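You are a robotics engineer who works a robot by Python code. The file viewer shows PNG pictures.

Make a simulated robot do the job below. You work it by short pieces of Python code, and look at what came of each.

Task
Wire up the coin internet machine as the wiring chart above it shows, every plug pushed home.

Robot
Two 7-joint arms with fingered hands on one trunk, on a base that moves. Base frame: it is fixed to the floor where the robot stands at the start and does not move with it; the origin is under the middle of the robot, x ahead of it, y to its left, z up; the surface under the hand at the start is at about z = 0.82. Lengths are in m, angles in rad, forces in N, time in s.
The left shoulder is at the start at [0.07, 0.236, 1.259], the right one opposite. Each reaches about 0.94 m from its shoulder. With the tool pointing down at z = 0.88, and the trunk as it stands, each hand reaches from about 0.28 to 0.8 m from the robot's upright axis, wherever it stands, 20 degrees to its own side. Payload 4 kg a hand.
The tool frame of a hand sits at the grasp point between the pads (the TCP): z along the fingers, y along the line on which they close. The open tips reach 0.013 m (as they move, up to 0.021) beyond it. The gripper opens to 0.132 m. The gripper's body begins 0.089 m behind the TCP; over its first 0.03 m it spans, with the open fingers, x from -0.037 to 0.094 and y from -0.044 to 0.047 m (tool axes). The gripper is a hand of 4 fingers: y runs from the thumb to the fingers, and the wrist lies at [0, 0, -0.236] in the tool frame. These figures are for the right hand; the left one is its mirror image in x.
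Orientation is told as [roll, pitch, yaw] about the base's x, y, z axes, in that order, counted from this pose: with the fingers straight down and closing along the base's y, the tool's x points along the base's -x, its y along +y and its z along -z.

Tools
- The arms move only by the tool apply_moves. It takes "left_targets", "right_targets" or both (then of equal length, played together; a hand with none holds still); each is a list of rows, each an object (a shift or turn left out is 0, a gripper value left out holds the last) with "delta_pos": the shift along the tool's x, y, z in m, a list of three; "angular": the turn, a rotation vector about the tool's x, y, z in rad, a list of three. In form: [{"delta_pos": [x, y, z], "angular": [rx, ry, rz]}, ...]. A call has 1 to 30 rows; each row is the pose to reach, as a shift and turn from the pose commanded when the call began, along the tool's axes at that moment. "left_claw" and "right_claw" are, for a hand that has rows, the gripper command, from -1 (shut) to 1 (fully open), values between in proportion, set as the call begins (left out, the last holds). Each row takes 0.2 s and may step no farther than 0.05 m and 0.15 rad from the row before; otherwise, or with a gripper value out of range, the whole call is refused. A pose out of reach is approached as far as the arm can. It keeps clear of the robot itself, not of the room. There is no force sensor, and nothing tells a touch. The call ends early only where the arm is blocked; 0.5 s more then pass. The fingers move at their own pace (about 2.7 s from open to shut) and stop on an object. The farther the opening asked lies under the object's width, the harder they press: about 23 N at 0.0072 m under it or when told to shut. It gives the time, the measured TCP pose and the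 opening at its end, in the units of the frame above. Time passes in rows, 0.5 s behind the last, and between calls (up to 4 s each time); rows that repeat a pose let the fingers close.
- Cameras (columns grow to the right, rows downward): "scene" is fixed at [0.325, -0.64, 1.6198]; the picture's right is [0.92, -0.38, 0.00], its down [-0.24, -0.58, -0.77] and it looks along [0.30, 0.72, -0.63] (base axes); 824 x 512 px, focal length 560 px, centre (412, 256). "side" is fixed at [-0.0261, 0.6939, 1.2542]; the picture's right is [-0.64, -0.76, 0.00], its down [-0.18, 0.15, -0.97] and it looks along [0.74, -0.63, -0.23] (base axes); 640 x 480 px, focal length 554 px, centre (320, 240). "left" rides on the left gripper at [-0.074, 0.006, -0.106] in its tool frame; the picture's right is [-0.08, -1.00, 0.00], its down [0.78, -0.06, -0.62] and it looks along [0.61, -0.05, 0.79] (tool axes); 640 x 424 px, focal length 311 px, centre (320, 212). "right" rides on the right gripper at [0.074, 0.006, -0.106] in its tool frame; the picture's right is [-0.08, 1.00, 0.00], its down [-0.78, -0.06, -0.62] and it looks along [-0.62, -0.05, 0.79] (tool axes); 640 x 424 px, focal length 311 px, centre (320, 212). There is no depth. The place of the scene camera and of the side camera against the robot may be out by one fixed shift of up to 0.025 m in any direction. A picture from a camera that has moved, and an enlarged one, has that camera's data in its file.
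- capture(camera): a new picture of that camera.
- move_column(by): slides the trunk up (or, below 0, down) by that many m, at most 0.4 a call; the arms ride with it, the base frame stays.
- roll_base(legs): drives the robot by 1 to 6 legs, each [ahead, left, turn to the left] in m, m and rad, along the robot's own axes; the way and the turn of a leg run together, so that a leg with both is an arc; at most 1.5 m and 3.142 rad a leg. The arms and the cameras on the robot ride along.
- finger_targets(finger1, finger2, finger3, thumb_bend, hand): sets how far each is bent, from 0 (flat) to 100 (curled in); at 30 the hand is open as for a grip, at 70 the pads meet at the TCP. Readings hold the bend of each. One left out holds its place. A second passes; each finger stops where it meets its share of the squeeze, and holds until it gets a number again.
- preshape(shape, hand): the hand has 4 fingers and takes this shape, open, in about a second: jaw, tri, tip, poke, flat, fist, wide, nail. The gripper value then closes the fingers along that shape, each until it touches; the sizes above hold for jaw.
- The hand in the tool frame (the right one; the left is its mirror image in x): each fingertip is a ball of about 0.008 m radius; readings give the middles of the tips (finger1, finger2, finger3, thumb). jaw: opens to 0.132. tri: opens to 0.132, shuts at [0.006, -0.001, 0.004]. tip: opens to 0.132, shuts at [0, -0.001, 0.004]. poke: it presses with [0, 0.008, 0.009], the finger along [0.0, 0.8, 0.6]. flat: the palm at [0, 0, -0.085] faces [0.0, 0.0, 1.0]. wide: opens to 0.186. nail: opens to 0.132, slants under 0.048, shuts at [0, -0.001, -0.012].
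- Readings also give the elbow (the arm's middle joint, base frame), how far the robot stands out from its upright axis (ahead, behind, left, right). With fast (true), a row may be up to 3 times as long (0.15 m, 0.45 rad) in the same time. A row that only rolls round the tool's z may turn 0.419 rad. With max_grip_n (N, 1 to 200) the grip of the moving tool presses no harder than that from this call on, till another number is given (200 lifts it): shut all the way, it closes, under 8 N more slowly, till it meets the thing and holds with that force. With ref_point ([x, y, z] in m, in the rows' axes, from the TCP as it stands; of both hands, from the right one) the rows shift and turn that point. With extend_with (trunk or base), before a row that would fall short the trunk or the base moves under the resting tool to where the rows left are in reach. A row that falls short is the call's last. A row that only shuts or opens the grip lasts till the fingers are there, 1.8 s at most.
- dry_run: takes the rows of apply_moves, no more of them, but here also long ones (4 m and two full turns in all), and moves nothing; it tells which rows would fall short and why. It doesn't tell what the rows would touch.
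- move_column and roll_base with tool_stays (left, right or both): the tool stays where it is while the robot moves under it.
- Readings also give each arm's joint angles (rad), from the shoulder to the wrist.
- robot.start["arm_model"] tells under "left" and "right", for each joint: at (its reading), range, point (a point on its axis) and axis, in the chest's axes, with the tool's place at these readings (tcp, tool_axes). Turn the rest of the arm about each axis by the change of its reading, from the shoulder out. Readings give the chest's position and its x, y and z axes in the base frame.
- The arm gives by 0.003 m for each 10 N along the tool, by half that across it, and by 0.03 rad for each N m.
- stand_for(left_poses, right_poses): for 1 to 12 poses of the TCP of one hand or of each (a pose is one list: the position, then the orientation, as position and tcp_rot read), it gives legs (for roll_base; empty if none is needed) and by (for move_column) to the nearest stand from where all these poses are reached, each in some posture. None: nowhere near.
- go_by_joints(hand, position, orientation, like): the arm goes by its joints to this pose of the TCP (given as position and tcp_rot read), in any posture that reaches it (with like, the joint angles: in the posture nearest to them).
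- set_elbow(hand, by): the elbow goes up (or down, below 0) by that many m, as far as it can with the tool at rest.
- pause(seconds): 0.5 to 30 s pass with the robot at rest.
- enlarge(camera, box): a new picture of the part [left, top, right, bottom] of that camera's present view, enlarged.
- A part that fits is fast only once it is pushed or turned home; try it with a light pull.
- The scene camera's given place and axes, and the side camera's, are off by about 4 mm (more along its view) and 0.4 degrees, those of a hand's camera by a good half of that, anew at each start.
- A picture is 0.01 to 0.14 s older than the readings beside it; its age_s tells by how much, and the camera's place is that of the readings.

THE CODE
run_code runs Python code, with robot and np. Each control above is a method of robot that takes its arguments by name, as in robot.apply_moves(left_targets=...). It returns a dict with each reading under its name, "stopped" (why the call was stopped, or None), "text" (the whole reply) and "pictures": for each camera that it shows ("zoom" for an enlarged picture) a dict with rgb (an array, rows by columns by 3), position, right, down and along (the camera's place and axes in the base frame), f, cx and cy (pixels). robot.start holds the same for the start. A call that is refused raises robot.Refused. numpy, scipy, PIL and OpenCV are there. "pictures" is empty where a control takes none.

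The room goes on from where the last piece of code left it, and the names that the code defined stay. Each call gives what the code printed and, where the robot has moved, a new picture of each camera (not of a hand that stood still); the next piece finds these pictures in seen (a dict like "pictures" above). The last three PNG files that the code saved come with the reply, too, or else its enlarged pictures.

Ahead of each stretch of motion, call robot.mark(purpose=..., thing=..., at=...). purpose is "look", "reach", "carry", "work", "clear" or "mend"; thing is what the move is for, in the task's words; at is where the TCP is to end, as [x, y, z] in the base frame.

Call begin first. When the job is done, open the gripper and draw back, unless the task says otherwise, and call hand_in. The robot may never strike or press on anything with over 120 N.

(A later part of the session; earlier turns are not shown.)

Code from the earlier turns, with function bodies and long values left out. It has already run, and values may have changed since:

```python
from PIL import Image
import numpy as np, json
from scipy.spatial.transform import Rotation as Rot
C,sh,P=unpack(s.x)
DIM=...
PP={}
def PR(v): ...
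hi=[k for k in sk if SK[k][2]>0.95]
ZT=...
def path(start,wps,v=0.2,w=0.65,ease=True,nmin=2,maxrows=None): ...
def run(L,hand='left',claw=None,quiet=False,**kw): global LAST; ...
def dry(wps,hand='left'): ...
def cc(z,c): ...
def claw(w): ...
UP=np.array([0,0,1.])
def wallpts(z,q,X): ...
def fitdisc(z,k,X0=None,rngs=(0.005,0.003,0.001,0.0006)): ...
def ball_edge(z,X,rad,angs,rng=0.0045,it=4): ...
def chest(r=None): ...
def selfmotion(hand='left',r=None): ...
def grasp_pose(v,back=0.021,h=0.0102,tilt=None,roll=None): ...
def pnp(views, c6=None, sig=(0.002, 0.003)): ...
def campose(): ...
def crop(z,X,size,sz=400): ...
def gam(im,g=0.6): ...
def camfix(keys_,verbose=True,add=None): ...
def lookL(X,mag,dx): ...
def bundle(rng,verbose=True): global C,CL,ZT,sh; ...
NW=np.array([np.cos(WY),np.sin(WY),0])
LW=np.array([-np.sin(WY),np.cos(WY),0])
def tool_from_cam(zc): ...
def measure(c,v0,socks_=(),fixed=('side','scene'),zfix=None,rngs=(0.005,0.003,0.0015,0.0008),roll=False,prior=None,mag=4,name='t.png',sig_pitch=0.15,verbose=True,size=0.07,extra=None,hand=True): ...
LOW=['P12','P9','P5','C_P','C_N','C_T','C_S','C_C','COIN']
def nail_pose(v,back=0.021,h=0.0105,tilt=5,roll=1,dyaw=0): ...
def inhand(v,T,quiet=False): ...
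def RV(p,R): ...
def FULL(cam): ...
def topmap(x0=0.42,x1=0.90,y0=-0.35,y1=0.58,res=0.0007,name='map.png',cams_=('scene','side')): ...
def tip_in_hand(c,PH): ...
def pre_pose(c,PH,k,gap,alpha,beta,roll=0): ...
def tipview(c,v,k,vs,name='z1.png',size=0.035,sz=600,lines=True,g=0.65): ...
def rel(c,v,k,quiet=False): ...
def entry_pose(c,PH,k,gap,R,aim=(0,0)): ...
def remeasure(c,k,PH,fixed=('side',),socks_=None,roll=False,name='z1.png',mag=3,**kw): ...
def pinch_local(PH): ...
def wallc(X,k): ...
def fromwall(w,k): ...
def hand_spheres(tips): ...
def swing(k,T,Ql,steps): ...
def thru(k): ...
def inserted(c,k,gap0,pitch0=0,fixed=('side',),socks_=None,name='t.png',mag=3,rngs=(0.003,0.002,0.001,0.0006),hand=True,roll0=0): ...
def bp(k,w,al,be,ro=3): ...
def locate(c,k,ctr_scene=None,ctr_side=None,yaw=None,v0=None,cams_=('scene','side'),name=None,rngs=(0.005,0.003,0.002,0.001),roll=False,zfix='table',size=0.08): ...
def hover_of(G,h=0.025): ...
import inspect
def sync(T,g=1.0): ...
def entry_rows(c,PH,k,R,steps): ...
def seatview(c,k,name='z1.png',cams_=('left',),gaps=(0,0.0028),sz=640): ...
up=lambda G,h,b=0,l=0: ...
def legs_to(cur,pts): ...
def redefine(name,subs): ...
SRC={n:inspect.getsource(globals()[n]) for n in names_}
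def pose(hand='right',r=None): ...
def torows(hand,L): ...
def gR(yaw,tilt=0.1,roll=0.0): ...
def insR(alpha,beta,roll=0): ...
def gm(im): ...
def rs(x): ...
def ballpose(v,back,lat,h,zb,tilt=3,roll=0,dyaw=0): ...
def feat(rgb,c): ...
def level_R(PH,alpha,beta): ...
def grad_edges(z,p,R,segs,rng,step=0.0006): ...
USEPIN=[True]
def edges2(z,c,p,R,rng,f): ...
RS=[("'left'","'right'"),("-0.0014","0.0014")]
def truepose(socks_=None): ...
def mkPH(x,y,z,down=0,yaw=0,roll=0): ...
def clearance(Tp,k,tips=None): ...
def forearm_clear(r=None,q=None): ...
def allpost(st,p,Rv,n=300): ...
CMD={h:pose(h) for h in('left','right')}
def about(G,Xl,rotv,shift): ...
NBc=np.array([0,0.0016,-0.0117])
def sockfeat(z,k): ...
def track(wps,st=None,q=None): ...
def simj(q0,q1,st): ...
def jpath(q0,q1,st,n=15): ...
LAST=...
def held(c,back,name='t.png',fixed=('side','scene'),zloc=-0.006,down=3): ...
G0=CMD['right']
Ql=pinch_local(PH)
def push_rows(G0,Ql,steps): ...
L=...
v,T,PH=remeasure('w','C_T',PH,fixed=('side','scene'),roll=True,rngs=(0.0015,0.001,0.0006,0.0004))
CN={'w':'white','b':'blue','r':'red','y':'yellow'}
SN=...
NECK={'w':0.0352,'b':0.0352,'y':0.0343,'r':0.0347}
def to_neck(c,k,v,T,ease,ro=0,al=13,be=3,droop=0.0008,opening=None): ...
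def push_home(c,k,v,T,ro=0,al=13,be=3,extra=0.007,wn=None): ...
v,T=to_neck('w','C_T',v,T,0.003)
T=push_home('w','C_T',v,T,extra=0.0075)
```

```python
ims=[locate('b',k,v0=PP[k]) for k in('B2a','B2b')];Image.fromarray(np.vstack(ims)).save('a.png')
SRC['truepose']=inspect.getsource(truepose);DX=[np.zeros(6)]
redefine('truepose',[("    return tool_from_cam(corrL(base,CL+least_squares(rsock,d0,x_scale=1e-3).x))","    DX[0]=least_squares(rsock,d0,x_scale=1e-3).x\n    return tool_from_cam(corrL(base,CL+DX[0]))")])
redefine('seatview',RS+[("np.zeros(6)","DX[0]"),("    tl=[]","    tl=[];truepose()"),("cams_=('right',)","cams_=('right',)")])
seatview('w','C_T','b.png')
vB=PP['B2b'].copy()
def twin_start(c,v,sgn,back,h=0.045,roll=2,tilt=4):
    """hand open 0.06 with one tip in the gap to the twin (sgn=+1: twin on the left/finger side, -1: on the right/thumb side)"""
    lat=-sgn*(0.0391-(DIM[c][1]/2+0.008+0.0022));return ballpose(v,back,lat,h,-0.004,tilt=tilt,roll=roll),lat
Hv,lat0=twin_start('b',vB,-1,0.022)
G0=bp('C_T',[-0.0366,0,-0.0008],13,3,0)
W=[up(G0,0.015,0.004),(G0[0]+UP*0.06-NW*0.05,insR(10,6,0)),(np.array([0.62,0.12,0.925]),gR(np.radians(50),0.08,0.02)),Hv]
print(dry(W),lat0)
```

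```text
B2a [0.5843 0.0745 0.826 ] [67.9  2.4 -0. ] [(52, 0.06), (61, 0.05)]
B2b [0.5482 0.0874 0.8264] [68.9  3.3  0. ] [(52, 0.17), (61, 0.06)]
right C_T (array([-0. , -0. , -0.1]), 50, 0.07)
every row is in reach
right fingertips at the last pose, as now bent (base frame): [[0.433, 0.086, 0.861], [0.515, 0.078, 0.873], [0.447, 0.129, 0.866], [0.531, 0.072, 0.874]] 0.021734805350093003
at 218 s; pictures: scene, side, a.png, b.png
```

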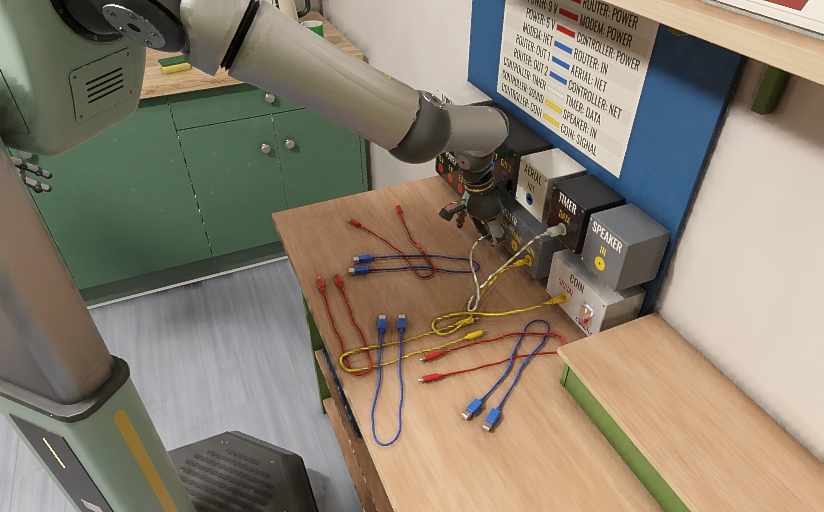

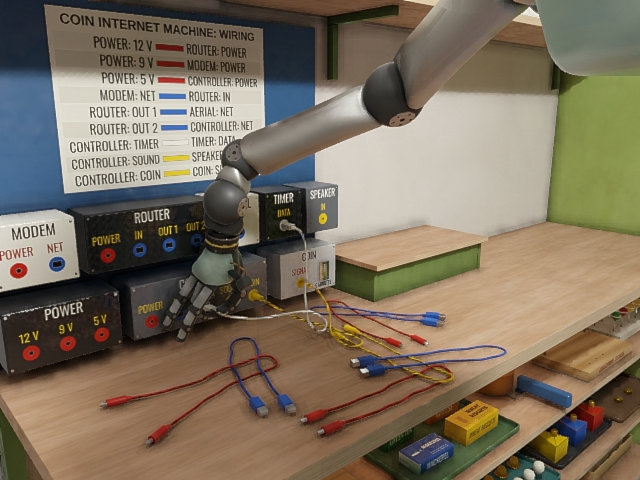

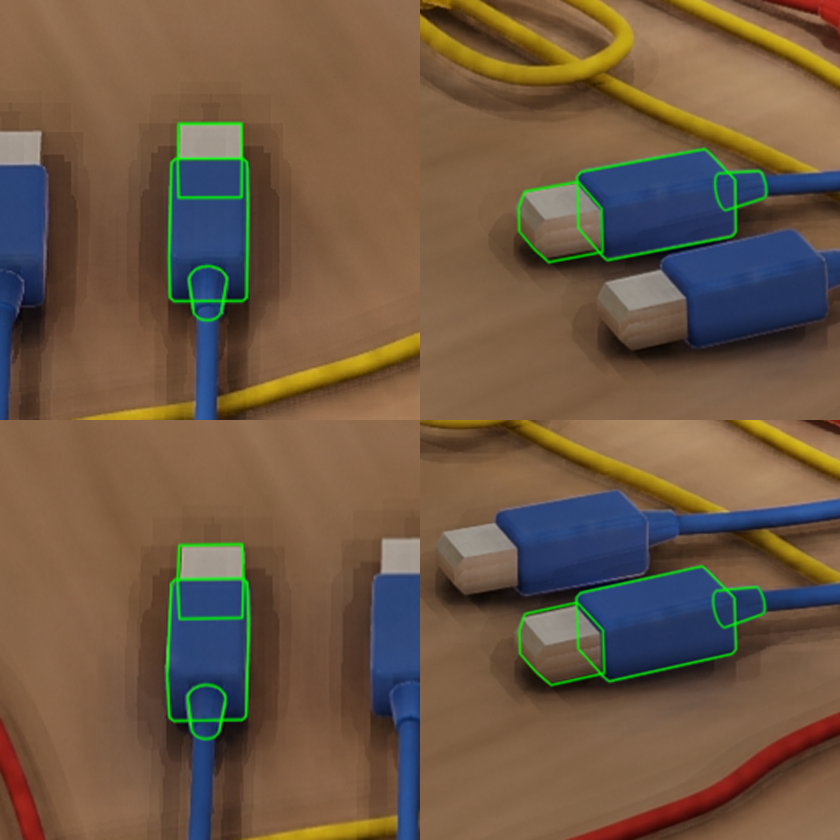

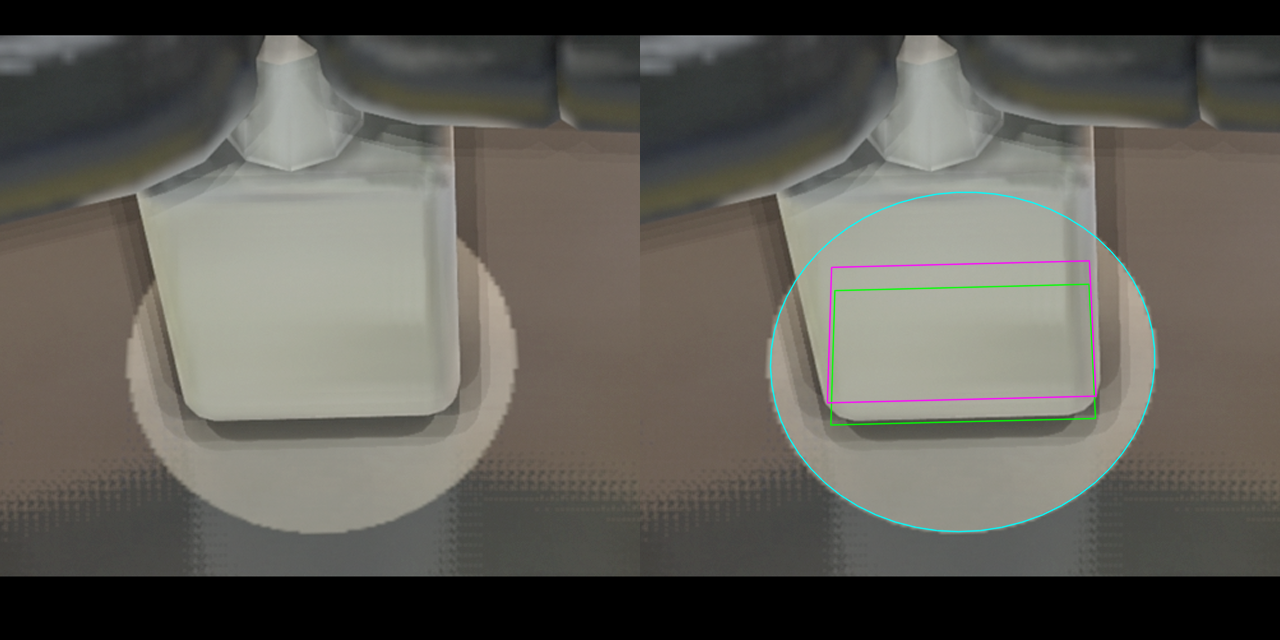

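```python
def light_pull(c,k,ro=0,al=13,be=3,at=None):
    at=-NECK[c]-0.0012 if at is None else at;G0=bp(k,[at,0,-0.0008],al,be,ro);w=wallc(CMD['right'][0]+CMD['right'][1]@NBc,k)
    robot.mark(purpose='work',thing='light pull on the %s plug in %s socket'%(CN[c],SN[k]),at=G0[0].tolist())
    run([bp(k,[w[0]+(at-w[0])*s_,0,-0.0007],al,be,ro) for s_ in(0.4,0.8,1.0)],quiet=True);return G0
G0=light_pull('w','C_T');seatview('w','C_T','b.png')
W=[up(G0,0.018,0.004),(G0[0]+UP*0.06-NW*0.05,insR(10,6,0)),(np.array([0.62,0.12,0.925]),gR(np.radians(50),0.08,0.02)),Hv]
robot.mark(purpose='clear',thing='white plug in CONTROLLER TIMER socket',at=W[1][0].tolist())
L=path(G0,W,v=0.18,w=0.7)
run([G0]*2+L[:3],claw=claw(0.03),max_grip_n=200,quiet=True) if False else None
robot.mark(purpose='reach',thing='blue lead, first plug',at=(Hv[0]-UP*0.035).tolist())
run([G0]*2+L,claw=claw(0.06),max_grip_n=200)
v,T,vs=measure('b',vB,(),('scene','side'),zfix=ZT+0.0062,mag=3,rngs=(0.004,0.002,0.001))
```

```text
right C_T (array([ 0. , -0. , -0.1]), 50, 0.06)
t 223.0 stopped None | pos [0.5191 0.0774 0.8605] err mm [ 0.1  2.1 -0.6] rot err [-0.0068 -0.0016 -0.0021] | grip 0.0605 q [-0.058, 1.342, -0.925, 2.011, -0.63, -0.543, -0.168] chest z 1.4616
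plug [0.5483 0.0874 0.8264] [68.6  3.4  0. ] [('right', 124, 0.03), ('scene', 53, 0.15), ('side', 63, 0.06)] sockets []
tcp [0.5186 0.0775 0.8606] vs cmd mm [-0.4  2.1 -0.5] [-0.0062 -0.0009 -0.0009]
at 223 s; pictures: scene, right, side, b.png, t.png
```

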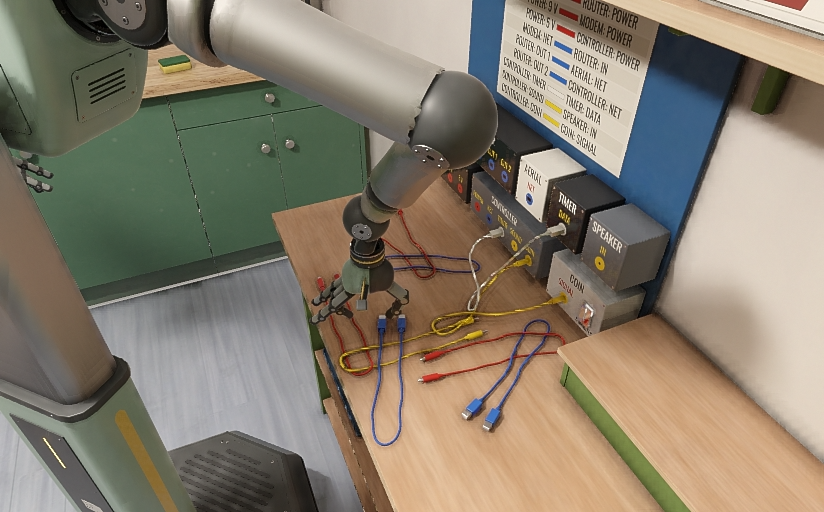

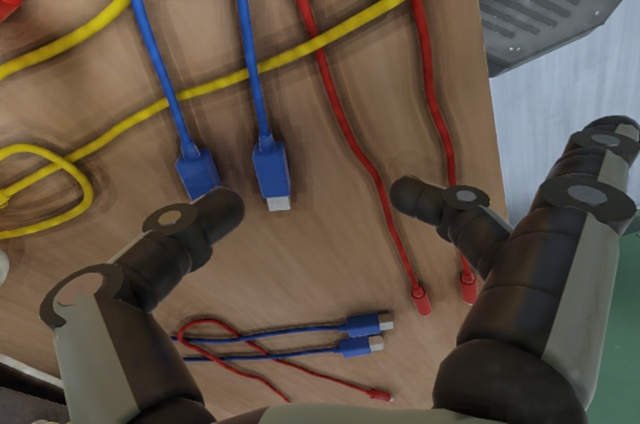

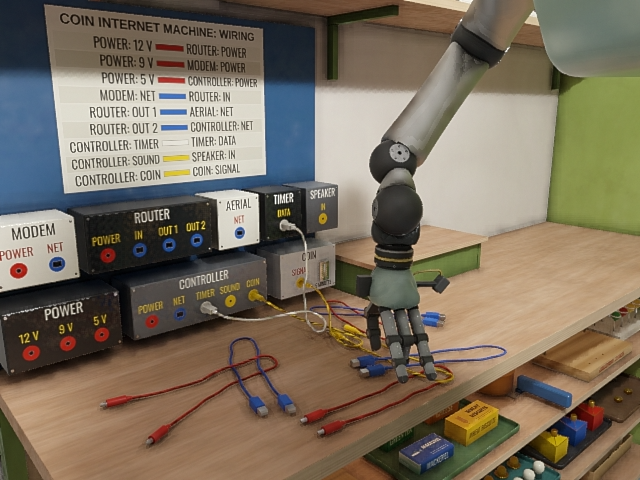

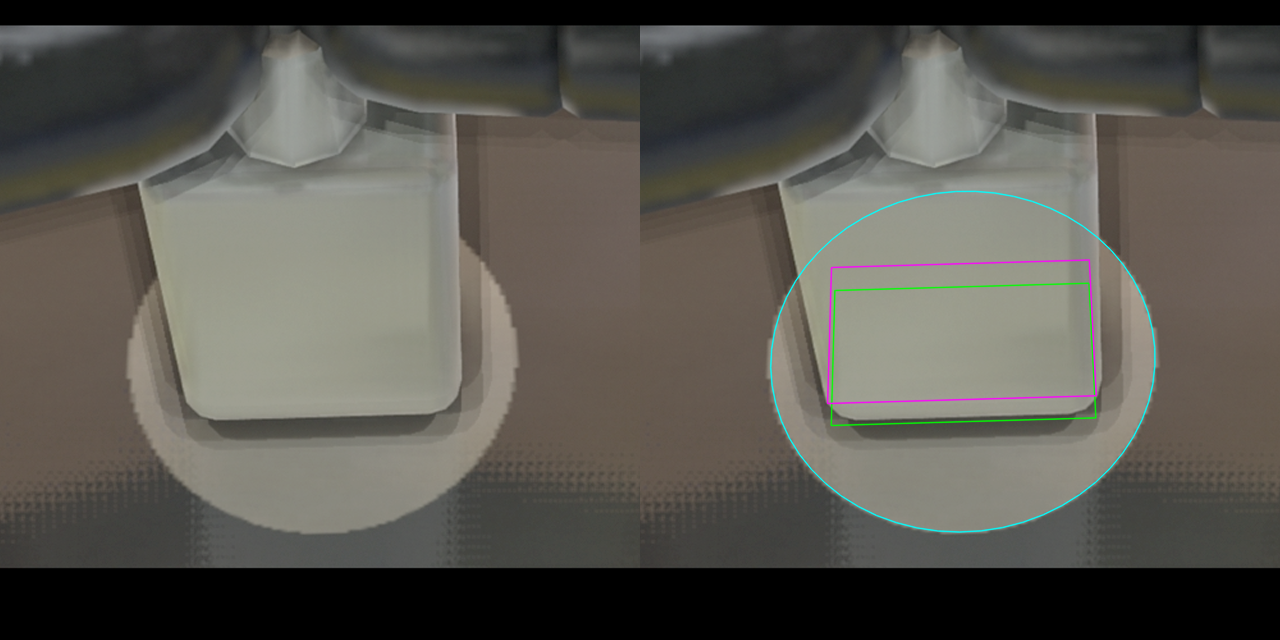

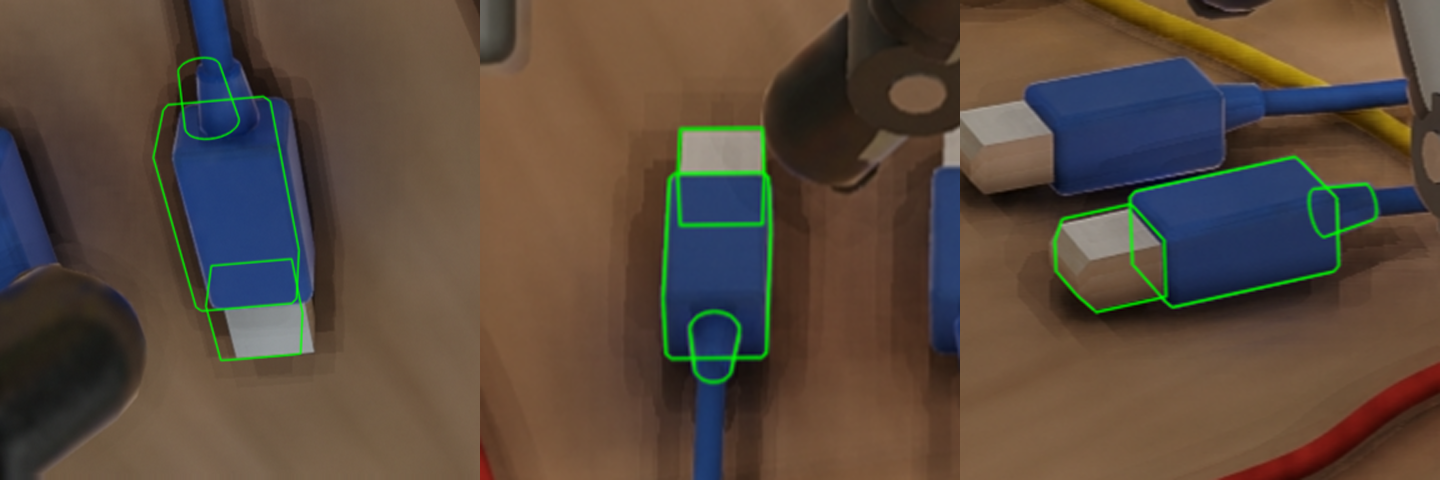

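```python
SRC['edges2']=inspect.getsource(edges2);redefine('edges2',[("and R[2,2]>0.7:","and R[2,2]>0.7 and rng<0.0016:")])
SRC['measure']=SRC['measure'].replace("rob(a/0.0003,1.0)","rob(a/0.0003,max(1.0,rng/0.0007))");redefine('measure',RS)
v,T,vs=measure('b',vB,(),('scene','side'),zfix=ZT+0.0062,mag=3,rngs=(0.004,0.002,0.001,0.0006));print(pose('right')[0])
```

```text
plug [0.5483 0.0874 0.8264] [68.6  3.5  0. ] [('right', 241, 0.04), ('scene', 51, 0.15), ('side', 60, 0.07)] sockets []
tcp [0.5205 0.0765 0.8608] vs cmd mm [ 1.5  1.1 -0.3] [-0.0065 -0.0016 -0.0013]
[0.5191 0.0774 0.8605]
at 223 s; pictures: t.png
```

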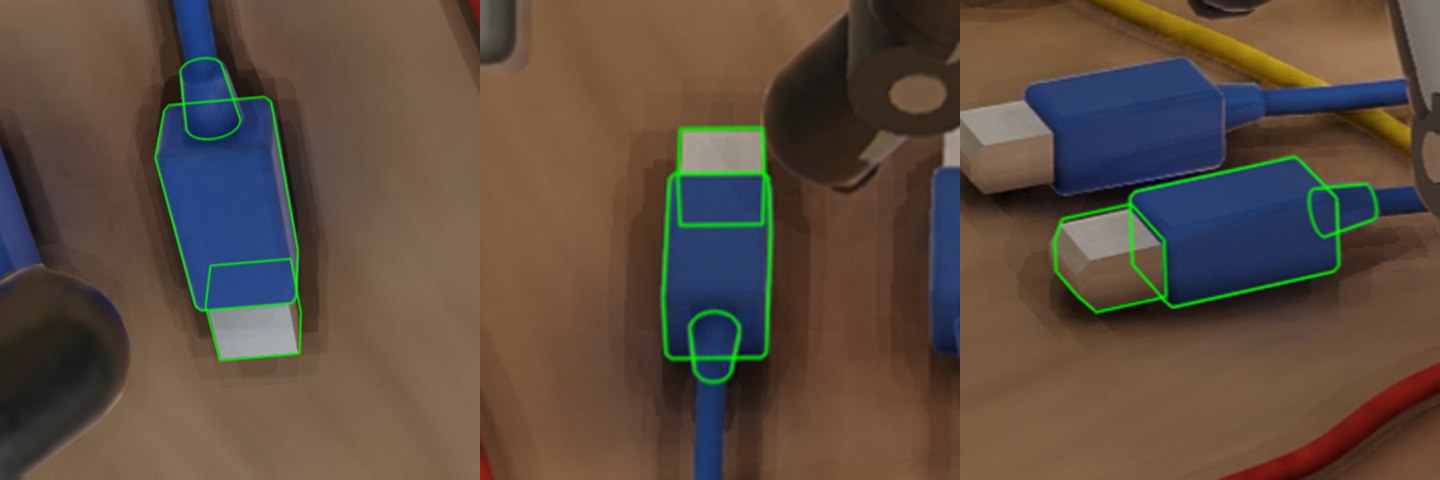

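```python
sync(T,0.8);vB=v.copy()
G1=ballpose(vB,0.022,lat0,0.0132,-0.004,tilt=4,roll=5);G2=ballpose(vB,0.0225,0.0,0.0132,-0.004,tilt=4,roll=5)
run(path(CMD['right'],[up(G1,0.012),G1],v=0.08,nmin=3)+path(G1,[G2],v=0.05,ease=False),quiet=True)
L=[ballpose(vB,0.023,0.0,h,zb,tilt=4,roll=ro) for h,zb,ro in((0.0125,-0.0065,3.5),(0.0115,-0.009,2),(0.0105,-0.012,1),(0.0105,-0.012,1))]
run(L,claw=claw(0.026))
v,T,vs=measure('b',vB,(),('scene','side'),zfix=ZT+0.0062,mag=3,rngs=(0.004,0.002,0.001,0.0006));inhand(v,T);print((T[0]+T[1]@[0,0,-0.012])[2]-ZT)
```

```text
t 226.1 stopped None | pos [0.5372 0.0691 0.82  ] err mm [-1.9  1.9  1.4] rot err [ 0.0019 -0.0013  0.0008] | grip 0.028 q [-0.066, 1.267, -0.942, 1.854, -0.557, -0.501, -0.283] chest z 1.4616
plug [0.5472 0.0878 0.8263] [69.3  4.4  0. ] [('right', 268, 0.03), ('scene', 31, 0.18), ('side', 44, 0.08)] sockets []
tcp [0.5386 0.0674 0.8193] vs cmd mm [-0.5  0.2  0.7] [0.0022 0.0001 0.0014]
in hand: shoulder [22.6  0.4 -5.4] axis at pinch (y,z) mm [ 0.7 -8.8] nose-down 8.5 yaw(to fingers) -0.6
0.0112309232991048
at 226 s; pictures: scene, right, side, t.png
```

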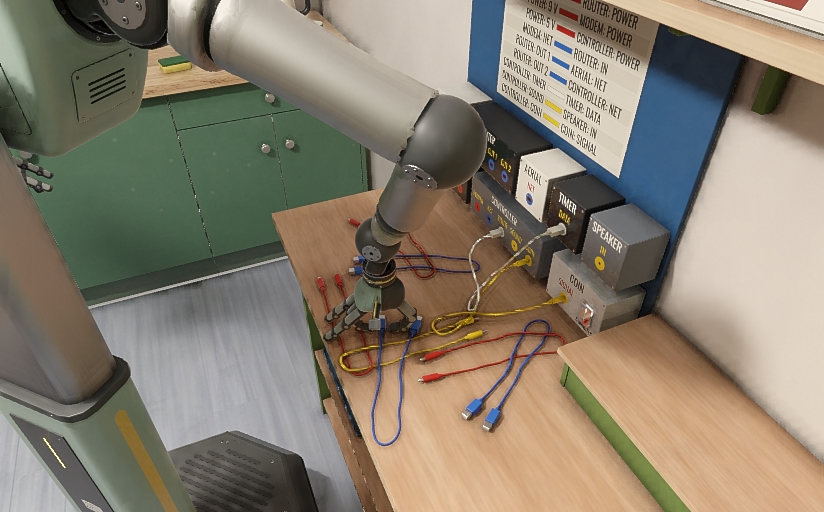

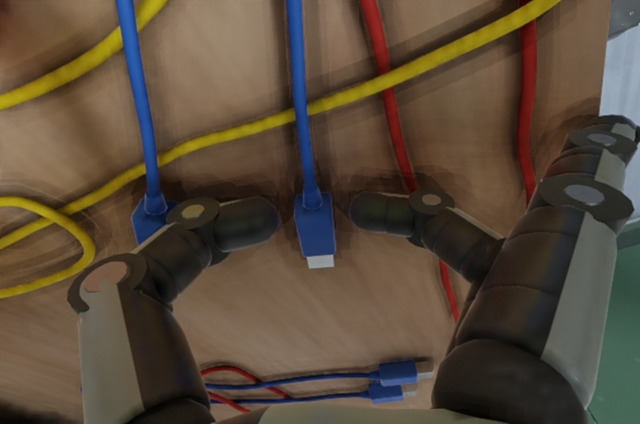

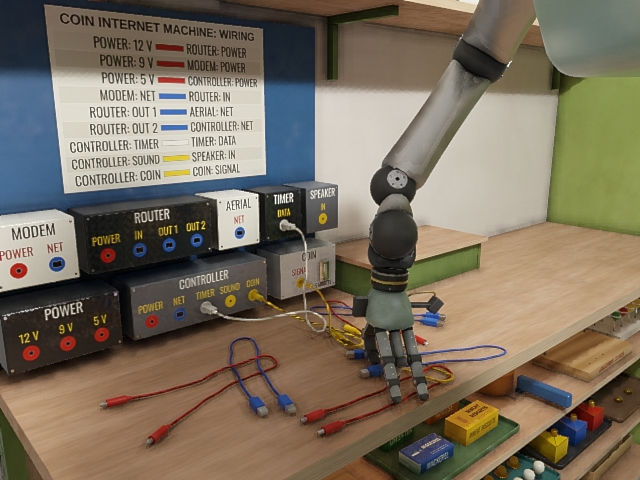

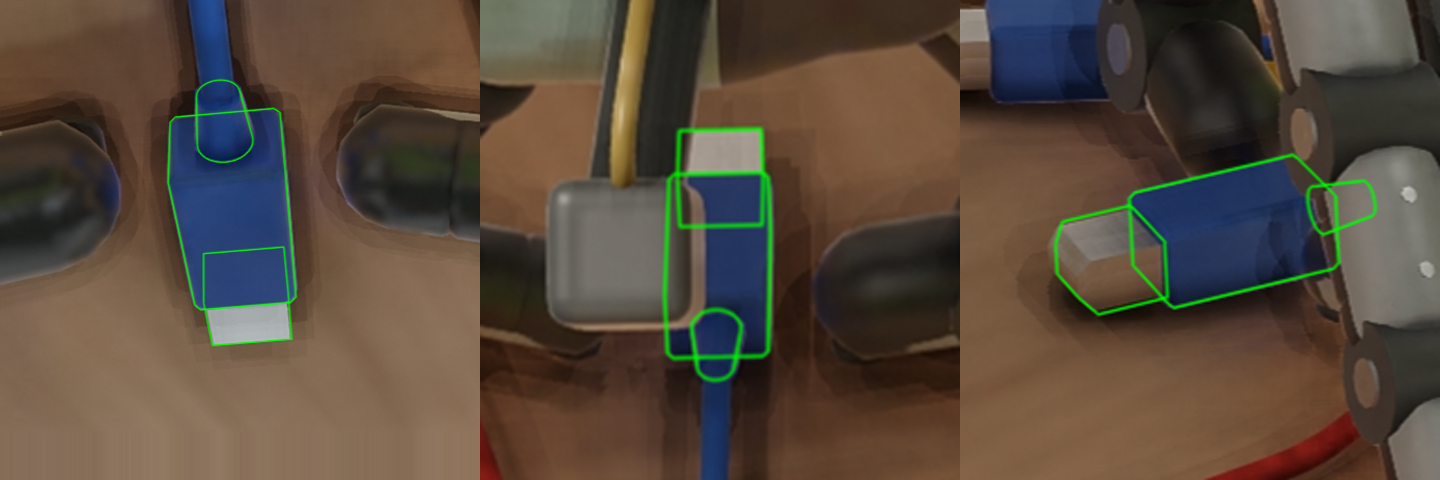

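```python
sync(T,0.6)
def pinch_lift(c,G,what,k,hs=(0.005,0.012,0.02,0.03)):
    run([G]*3,claw=-1,max_grip_n=5,quiet=True)
    robot.mark(purpose='carry',thing='%s, to %s socket'%(what,SN[k]),at=(P[k]-NW*0.045).tolist())
    run([up(G,h) for h in hs]);print(LAST['right_fingertips'],LAST['right_bend'])
G=ballpose(v,0.0235,0.0,0.0108,-0.012,tilt=4,roll=0.5)
pinch_lift('b',G,'blue lead, first plug','C_N')
v,T,PH=held('b',0.0235,zloc=-0.0055,down=6)
```

```text
t 228.5 stopped None | pos [0.5363 0.0673 0.8484] err mm [-1.9  0.2 -0.5] rot err [0.001 0.002 0.   ] | grip 0.0107 q [-0.07, 1.337, -0.929, 1.951, -0.585, -0.52, -0.227] chest z 1.4616
[[0.0233, 0.0906, -0.0031], [-0.0002, 0.0119, -0.011], [-0.0232, 0.0898, -0.0022], [-0.0008, -0.0171, -0.0123]] [13.0, 73.0, 13.0, 55.0]
plug [0.5469 0.0869 0.856 ] [69.5  4.2  0.8] [('right', 262, 0.07), ('side', 34, 0.07), ('scene', 35, 0.11)] sockets []
tcp [0.5372 0.0665 0.8485] vs cmd mm [-1.  -0.6 -0.4] [ 0.0007  0.0017 -0.0001]
in hand: shoulder [23.   1.7 -6. ] axis at pinch (y,z) mm [ 1.8 -9.3] nose-down 8.2 yaw(to fingers) -0.2
at 229 s; pictures: scene, right, side, t.png
```

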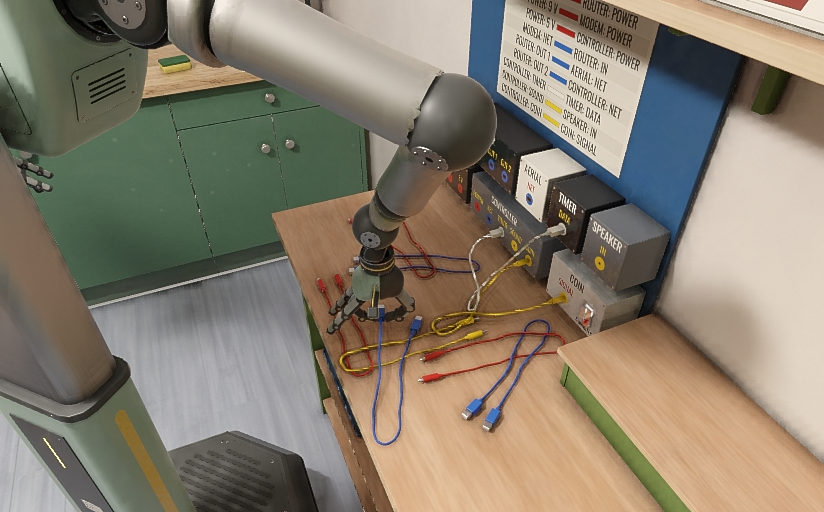

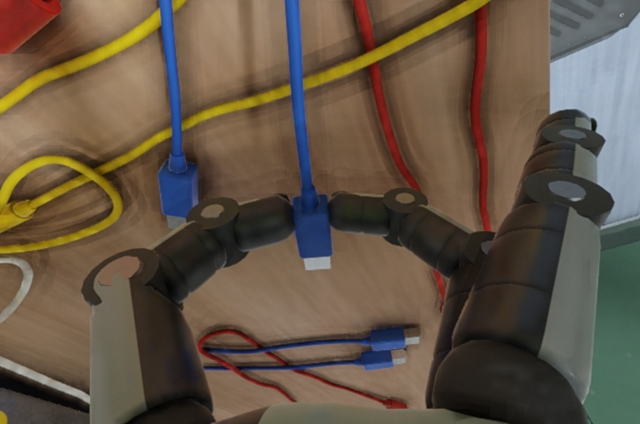

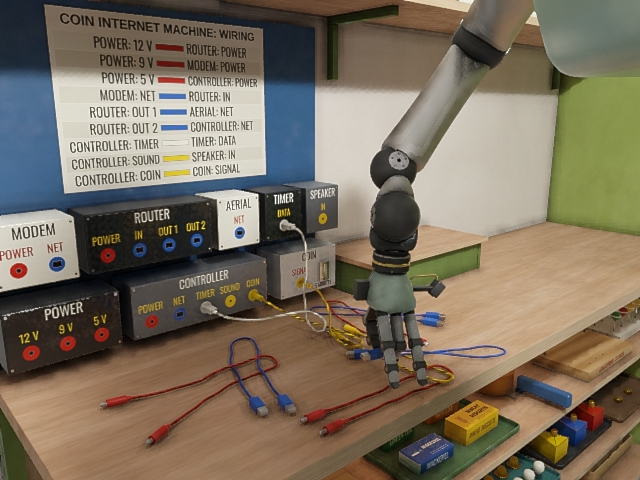

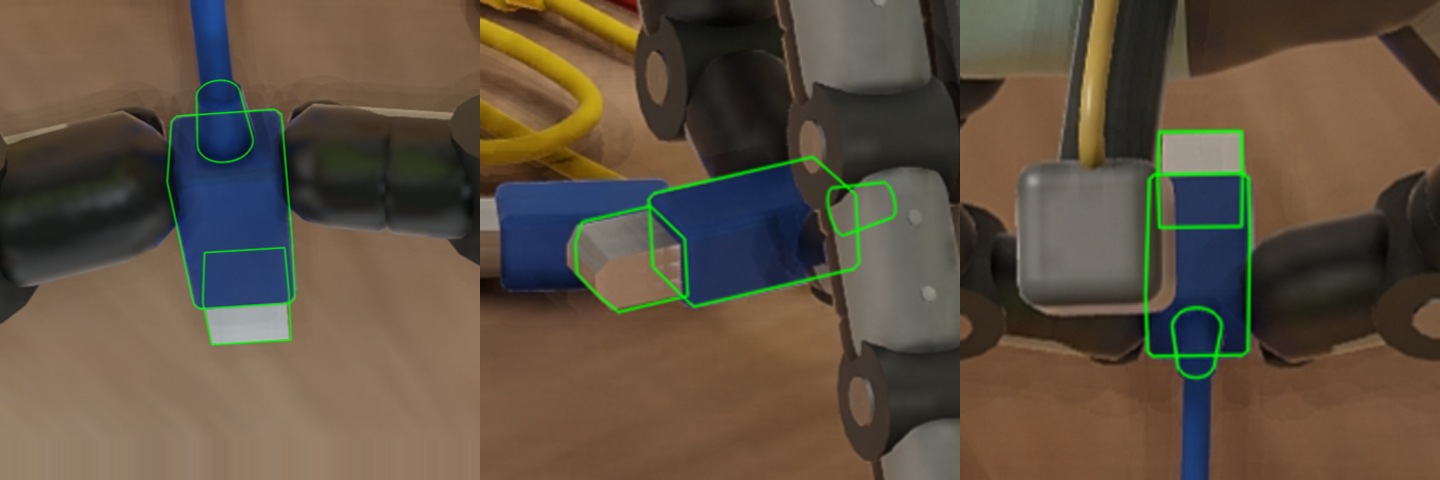

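```python
W=[(np.array([0.535,0.12,0.90]),gR(np.radians(72),0.08,0)),(np.array([0.58,0.27,0.97]),gR(np.radians(55),0.1,0))]
print(dry(W).split('\n')[0]);run(path(CMD['right'],W,v=0.16))
topmap(0.40,0.9,-0.25,0.45,0.0007)
```

```text
every row is in reach
t 230.9 stopped None | pos [0.5794 0.2713 0.9703] err mm [-0.6  1.3  0.3] rot err [0.0051 0.0037 0.0017] | grip 0.0107 q [0.679, 1.005, -1.049, 1.972, -1.388, -0.562, 0.607] chest z 1.4635
at 231 s; pictures: scene, right, side, map.png
```

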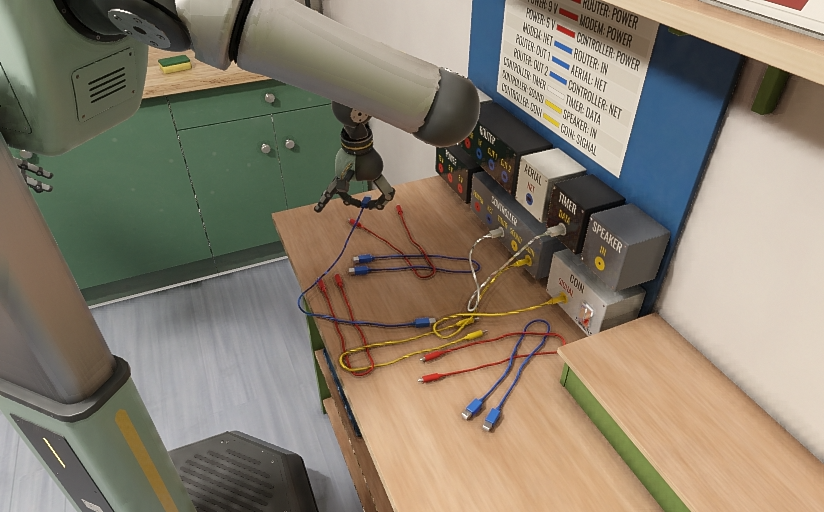

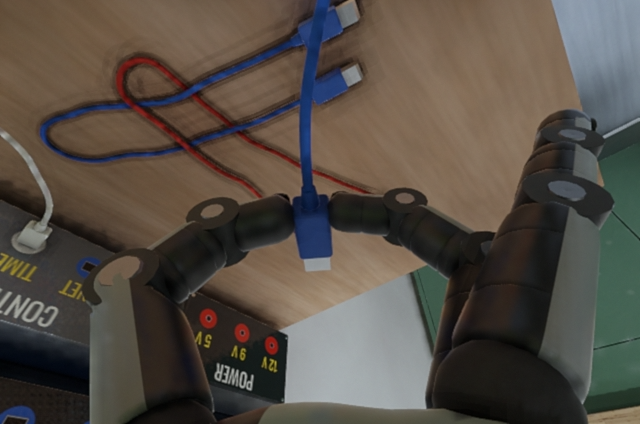

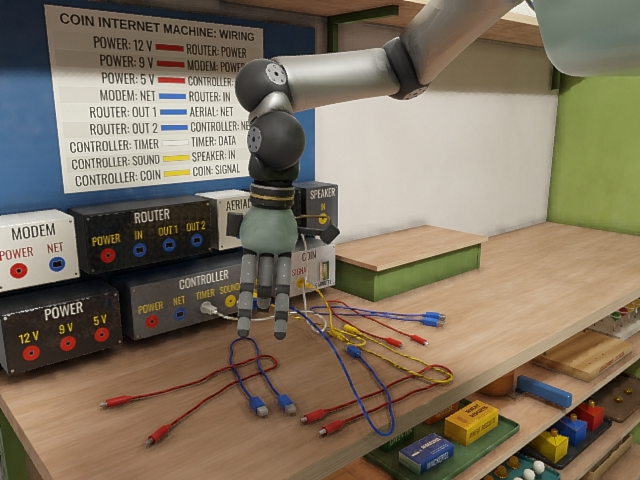

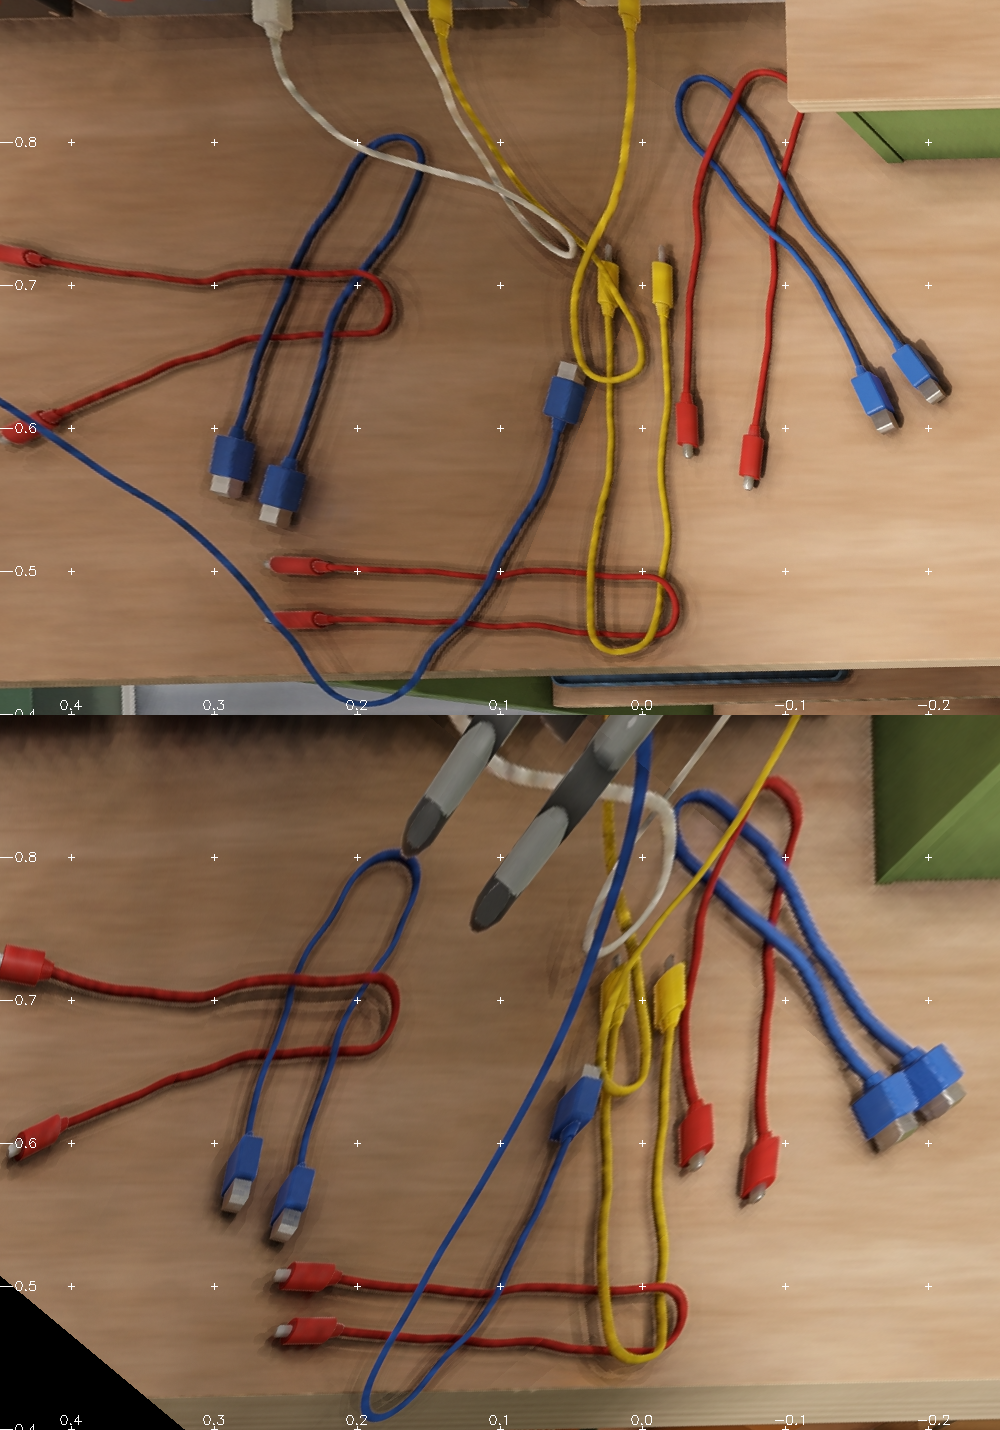

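```python
DIM['b'][3]=0.0135
R=insR(9,4,0);PRE=entry_pose('b',PH,'C_N',0.009,R)
for z_ in(1.06,1.03,1.0):
    W=[(np.array([0.67,0.265,z_]),gR(np.radians(30),0.14,0)),(np.array([0.76,0.255,z_-0.05]),gR(np.radians(10),0.16,0)),up(PRE,0.025,0.028),up(PRE,0.003,0.014)]
    L=path(CMD['right'],W,v=0.16,w=0.7)[:-1]+path(W[-1],[PRE],v=0.05,ease=False,nmin=3);t_=dry(L);print(z_,len(L),t_.split('\n')[0])
    if t_.startswith('every'): break
run(L);print(forearm_clear()[1])
v,T,PH=remeasure('b','C_N',PH,fixed=('side','scene'),roll=True,rngs=(0.002,0.0012,0.0007,0.0004))
```

```text
1.06 17 every row is in reach
t 234.8 stopped None | pos [0.8283 0.257  0.8618] err mm [-0.7  1.3 -0.7] rot err [0.0034 0.0064 0.0004] | grip 0.0107 q [1.025, 0.764, -1.574, 0.873, -0.915, -0.162, 0.789] chest z 1.4623
0.17317267163859143
plug [0.8503 0.2558 0.8709] [ 5.6 -0.8 -0.9] [('right', 254, 0.05), ('side', 32, 0.14), ('scene', 25, 0.14)] sockets ['P5', 'C_P', 'C_N', 'C_T']
tcp [0.8279 0.2555 0.8617] vs cmd mm [-1.1 -0.2 -0.8] [0.0017 0.0052 0.0013]
in hand: shoulder [23.4  1.8 -5.7] axis at pinch (y,z) mm [ 1.9 -8.9] nose-down 7.9 yaw(to fingers) -0.2
tip gap 9.5  tip off (left,up) -0.88 -1.24 | axis hits wall at (left,up) -0.16 -1.10 | shoulder gap 23.0 | nose-up 0.8 left 4.3 roll -0.9
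at 235 s; pictures: scene, right, side, z1.png
```

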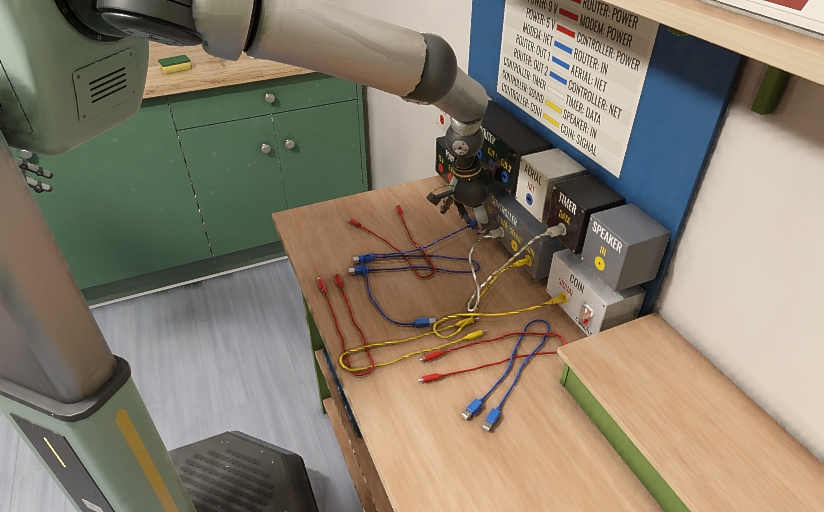

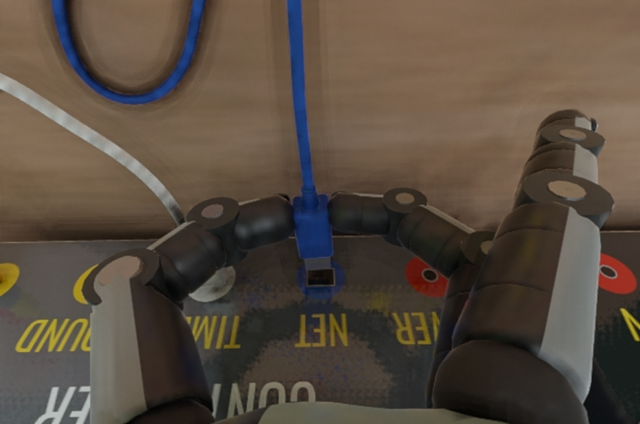

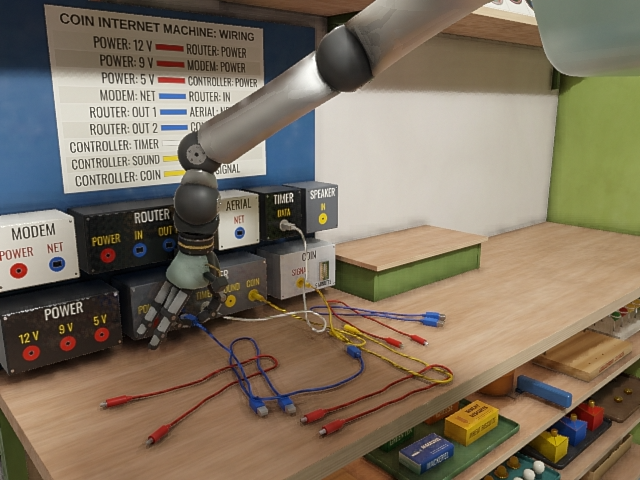

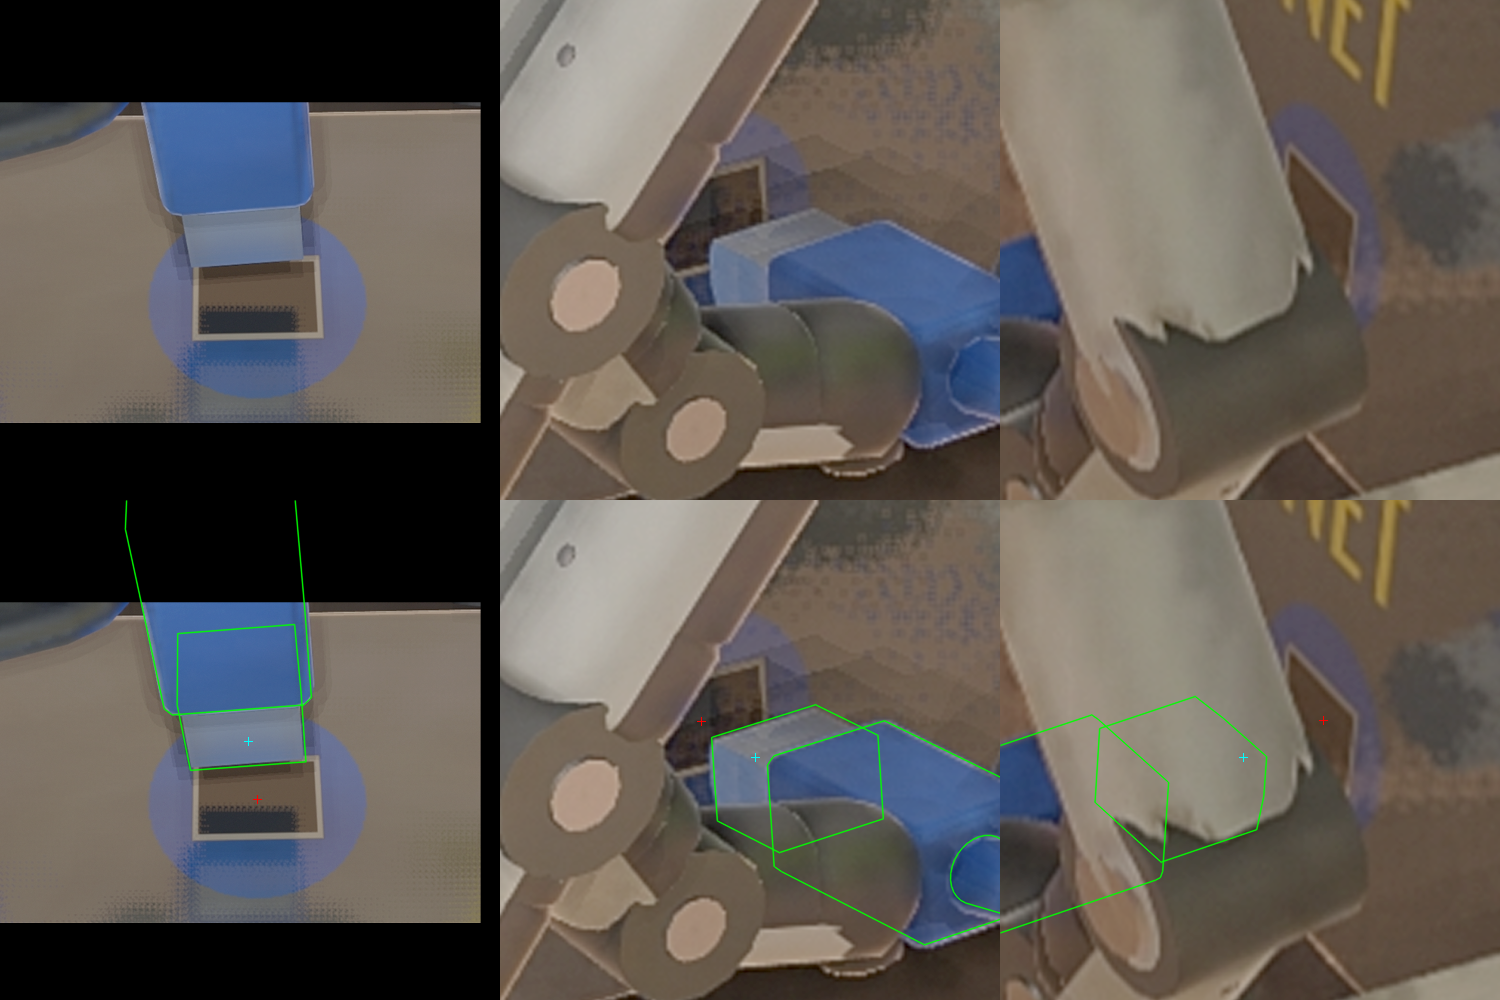

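```python
sync(T,0.7);PH=(PH[0]+[0,0,0.0002],PH[1])
R=insR(9,3.3,0.8)
L=entry_rows('b',PH,'C_N',R,[(0.006,0),(0.0025,0),(0,0),(-0.0022,0),(-0.0042,0)]);print([clearance(entry_pose('b',PH,'C_N',g_,R),'C_N') for g_ in(-0.004,-0.007)])
robot.mark(purpose='work',thing='blue plug into CONTROLLER NET socket',at=L[-1][0].tolist())
run(L);USEPIN[0]=False
v,T,PH=remeasure('b','C_N',PH,fixed=('side','scene'),roll=True,rngs=(0.002,0.0012,0.0007,0.0004));USEPIN[0]=True;print(clearance(T,'C_N'))
```

```text
[(0.0056, 12), (0.0026, 12)]
t 236.2 stopped None | pos [0.8411 0.2594 0.8638] err mm [-0.5  1.8  0.7] rot err [ 0.0011 -0.0029 -0.0037] | grip 0.0104 q [1.031, 0.744, -1.569, 0.805, -0.906, -0.133, 0.766] chest z 1.4625
plug [0.8629 0.2568 0.8727] [5.  1.6 0.2] [('right', 146, 0.04), ('side', 28, 0.06), ('scene', 22, 0.09)] sockets ['P5', 'C_N', 'C_S']
tcp [0.841  0.2574 0.8646] vs cmd mm [-0.6 -0.1  1.5] [ 0.0016 -0.0034 -0.0033]
in hand: shoulder [22.7  2.2 -4.5] axis at pinch (y,z) mm [ 2.4 -8.9] nose-down 10.9 yaw(to fingers) -0.5
tip gap -3.1  tip off (left,up) -0.30 -0.03 | axis hits wall at (left,up) -0.50 0.06 | shoulder gap 10.4 | nose-up -1.6 left 3.7 roll 0.2
(0.0065, 12)
at 236 s; pictures: scene, right, side, z1.png
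```

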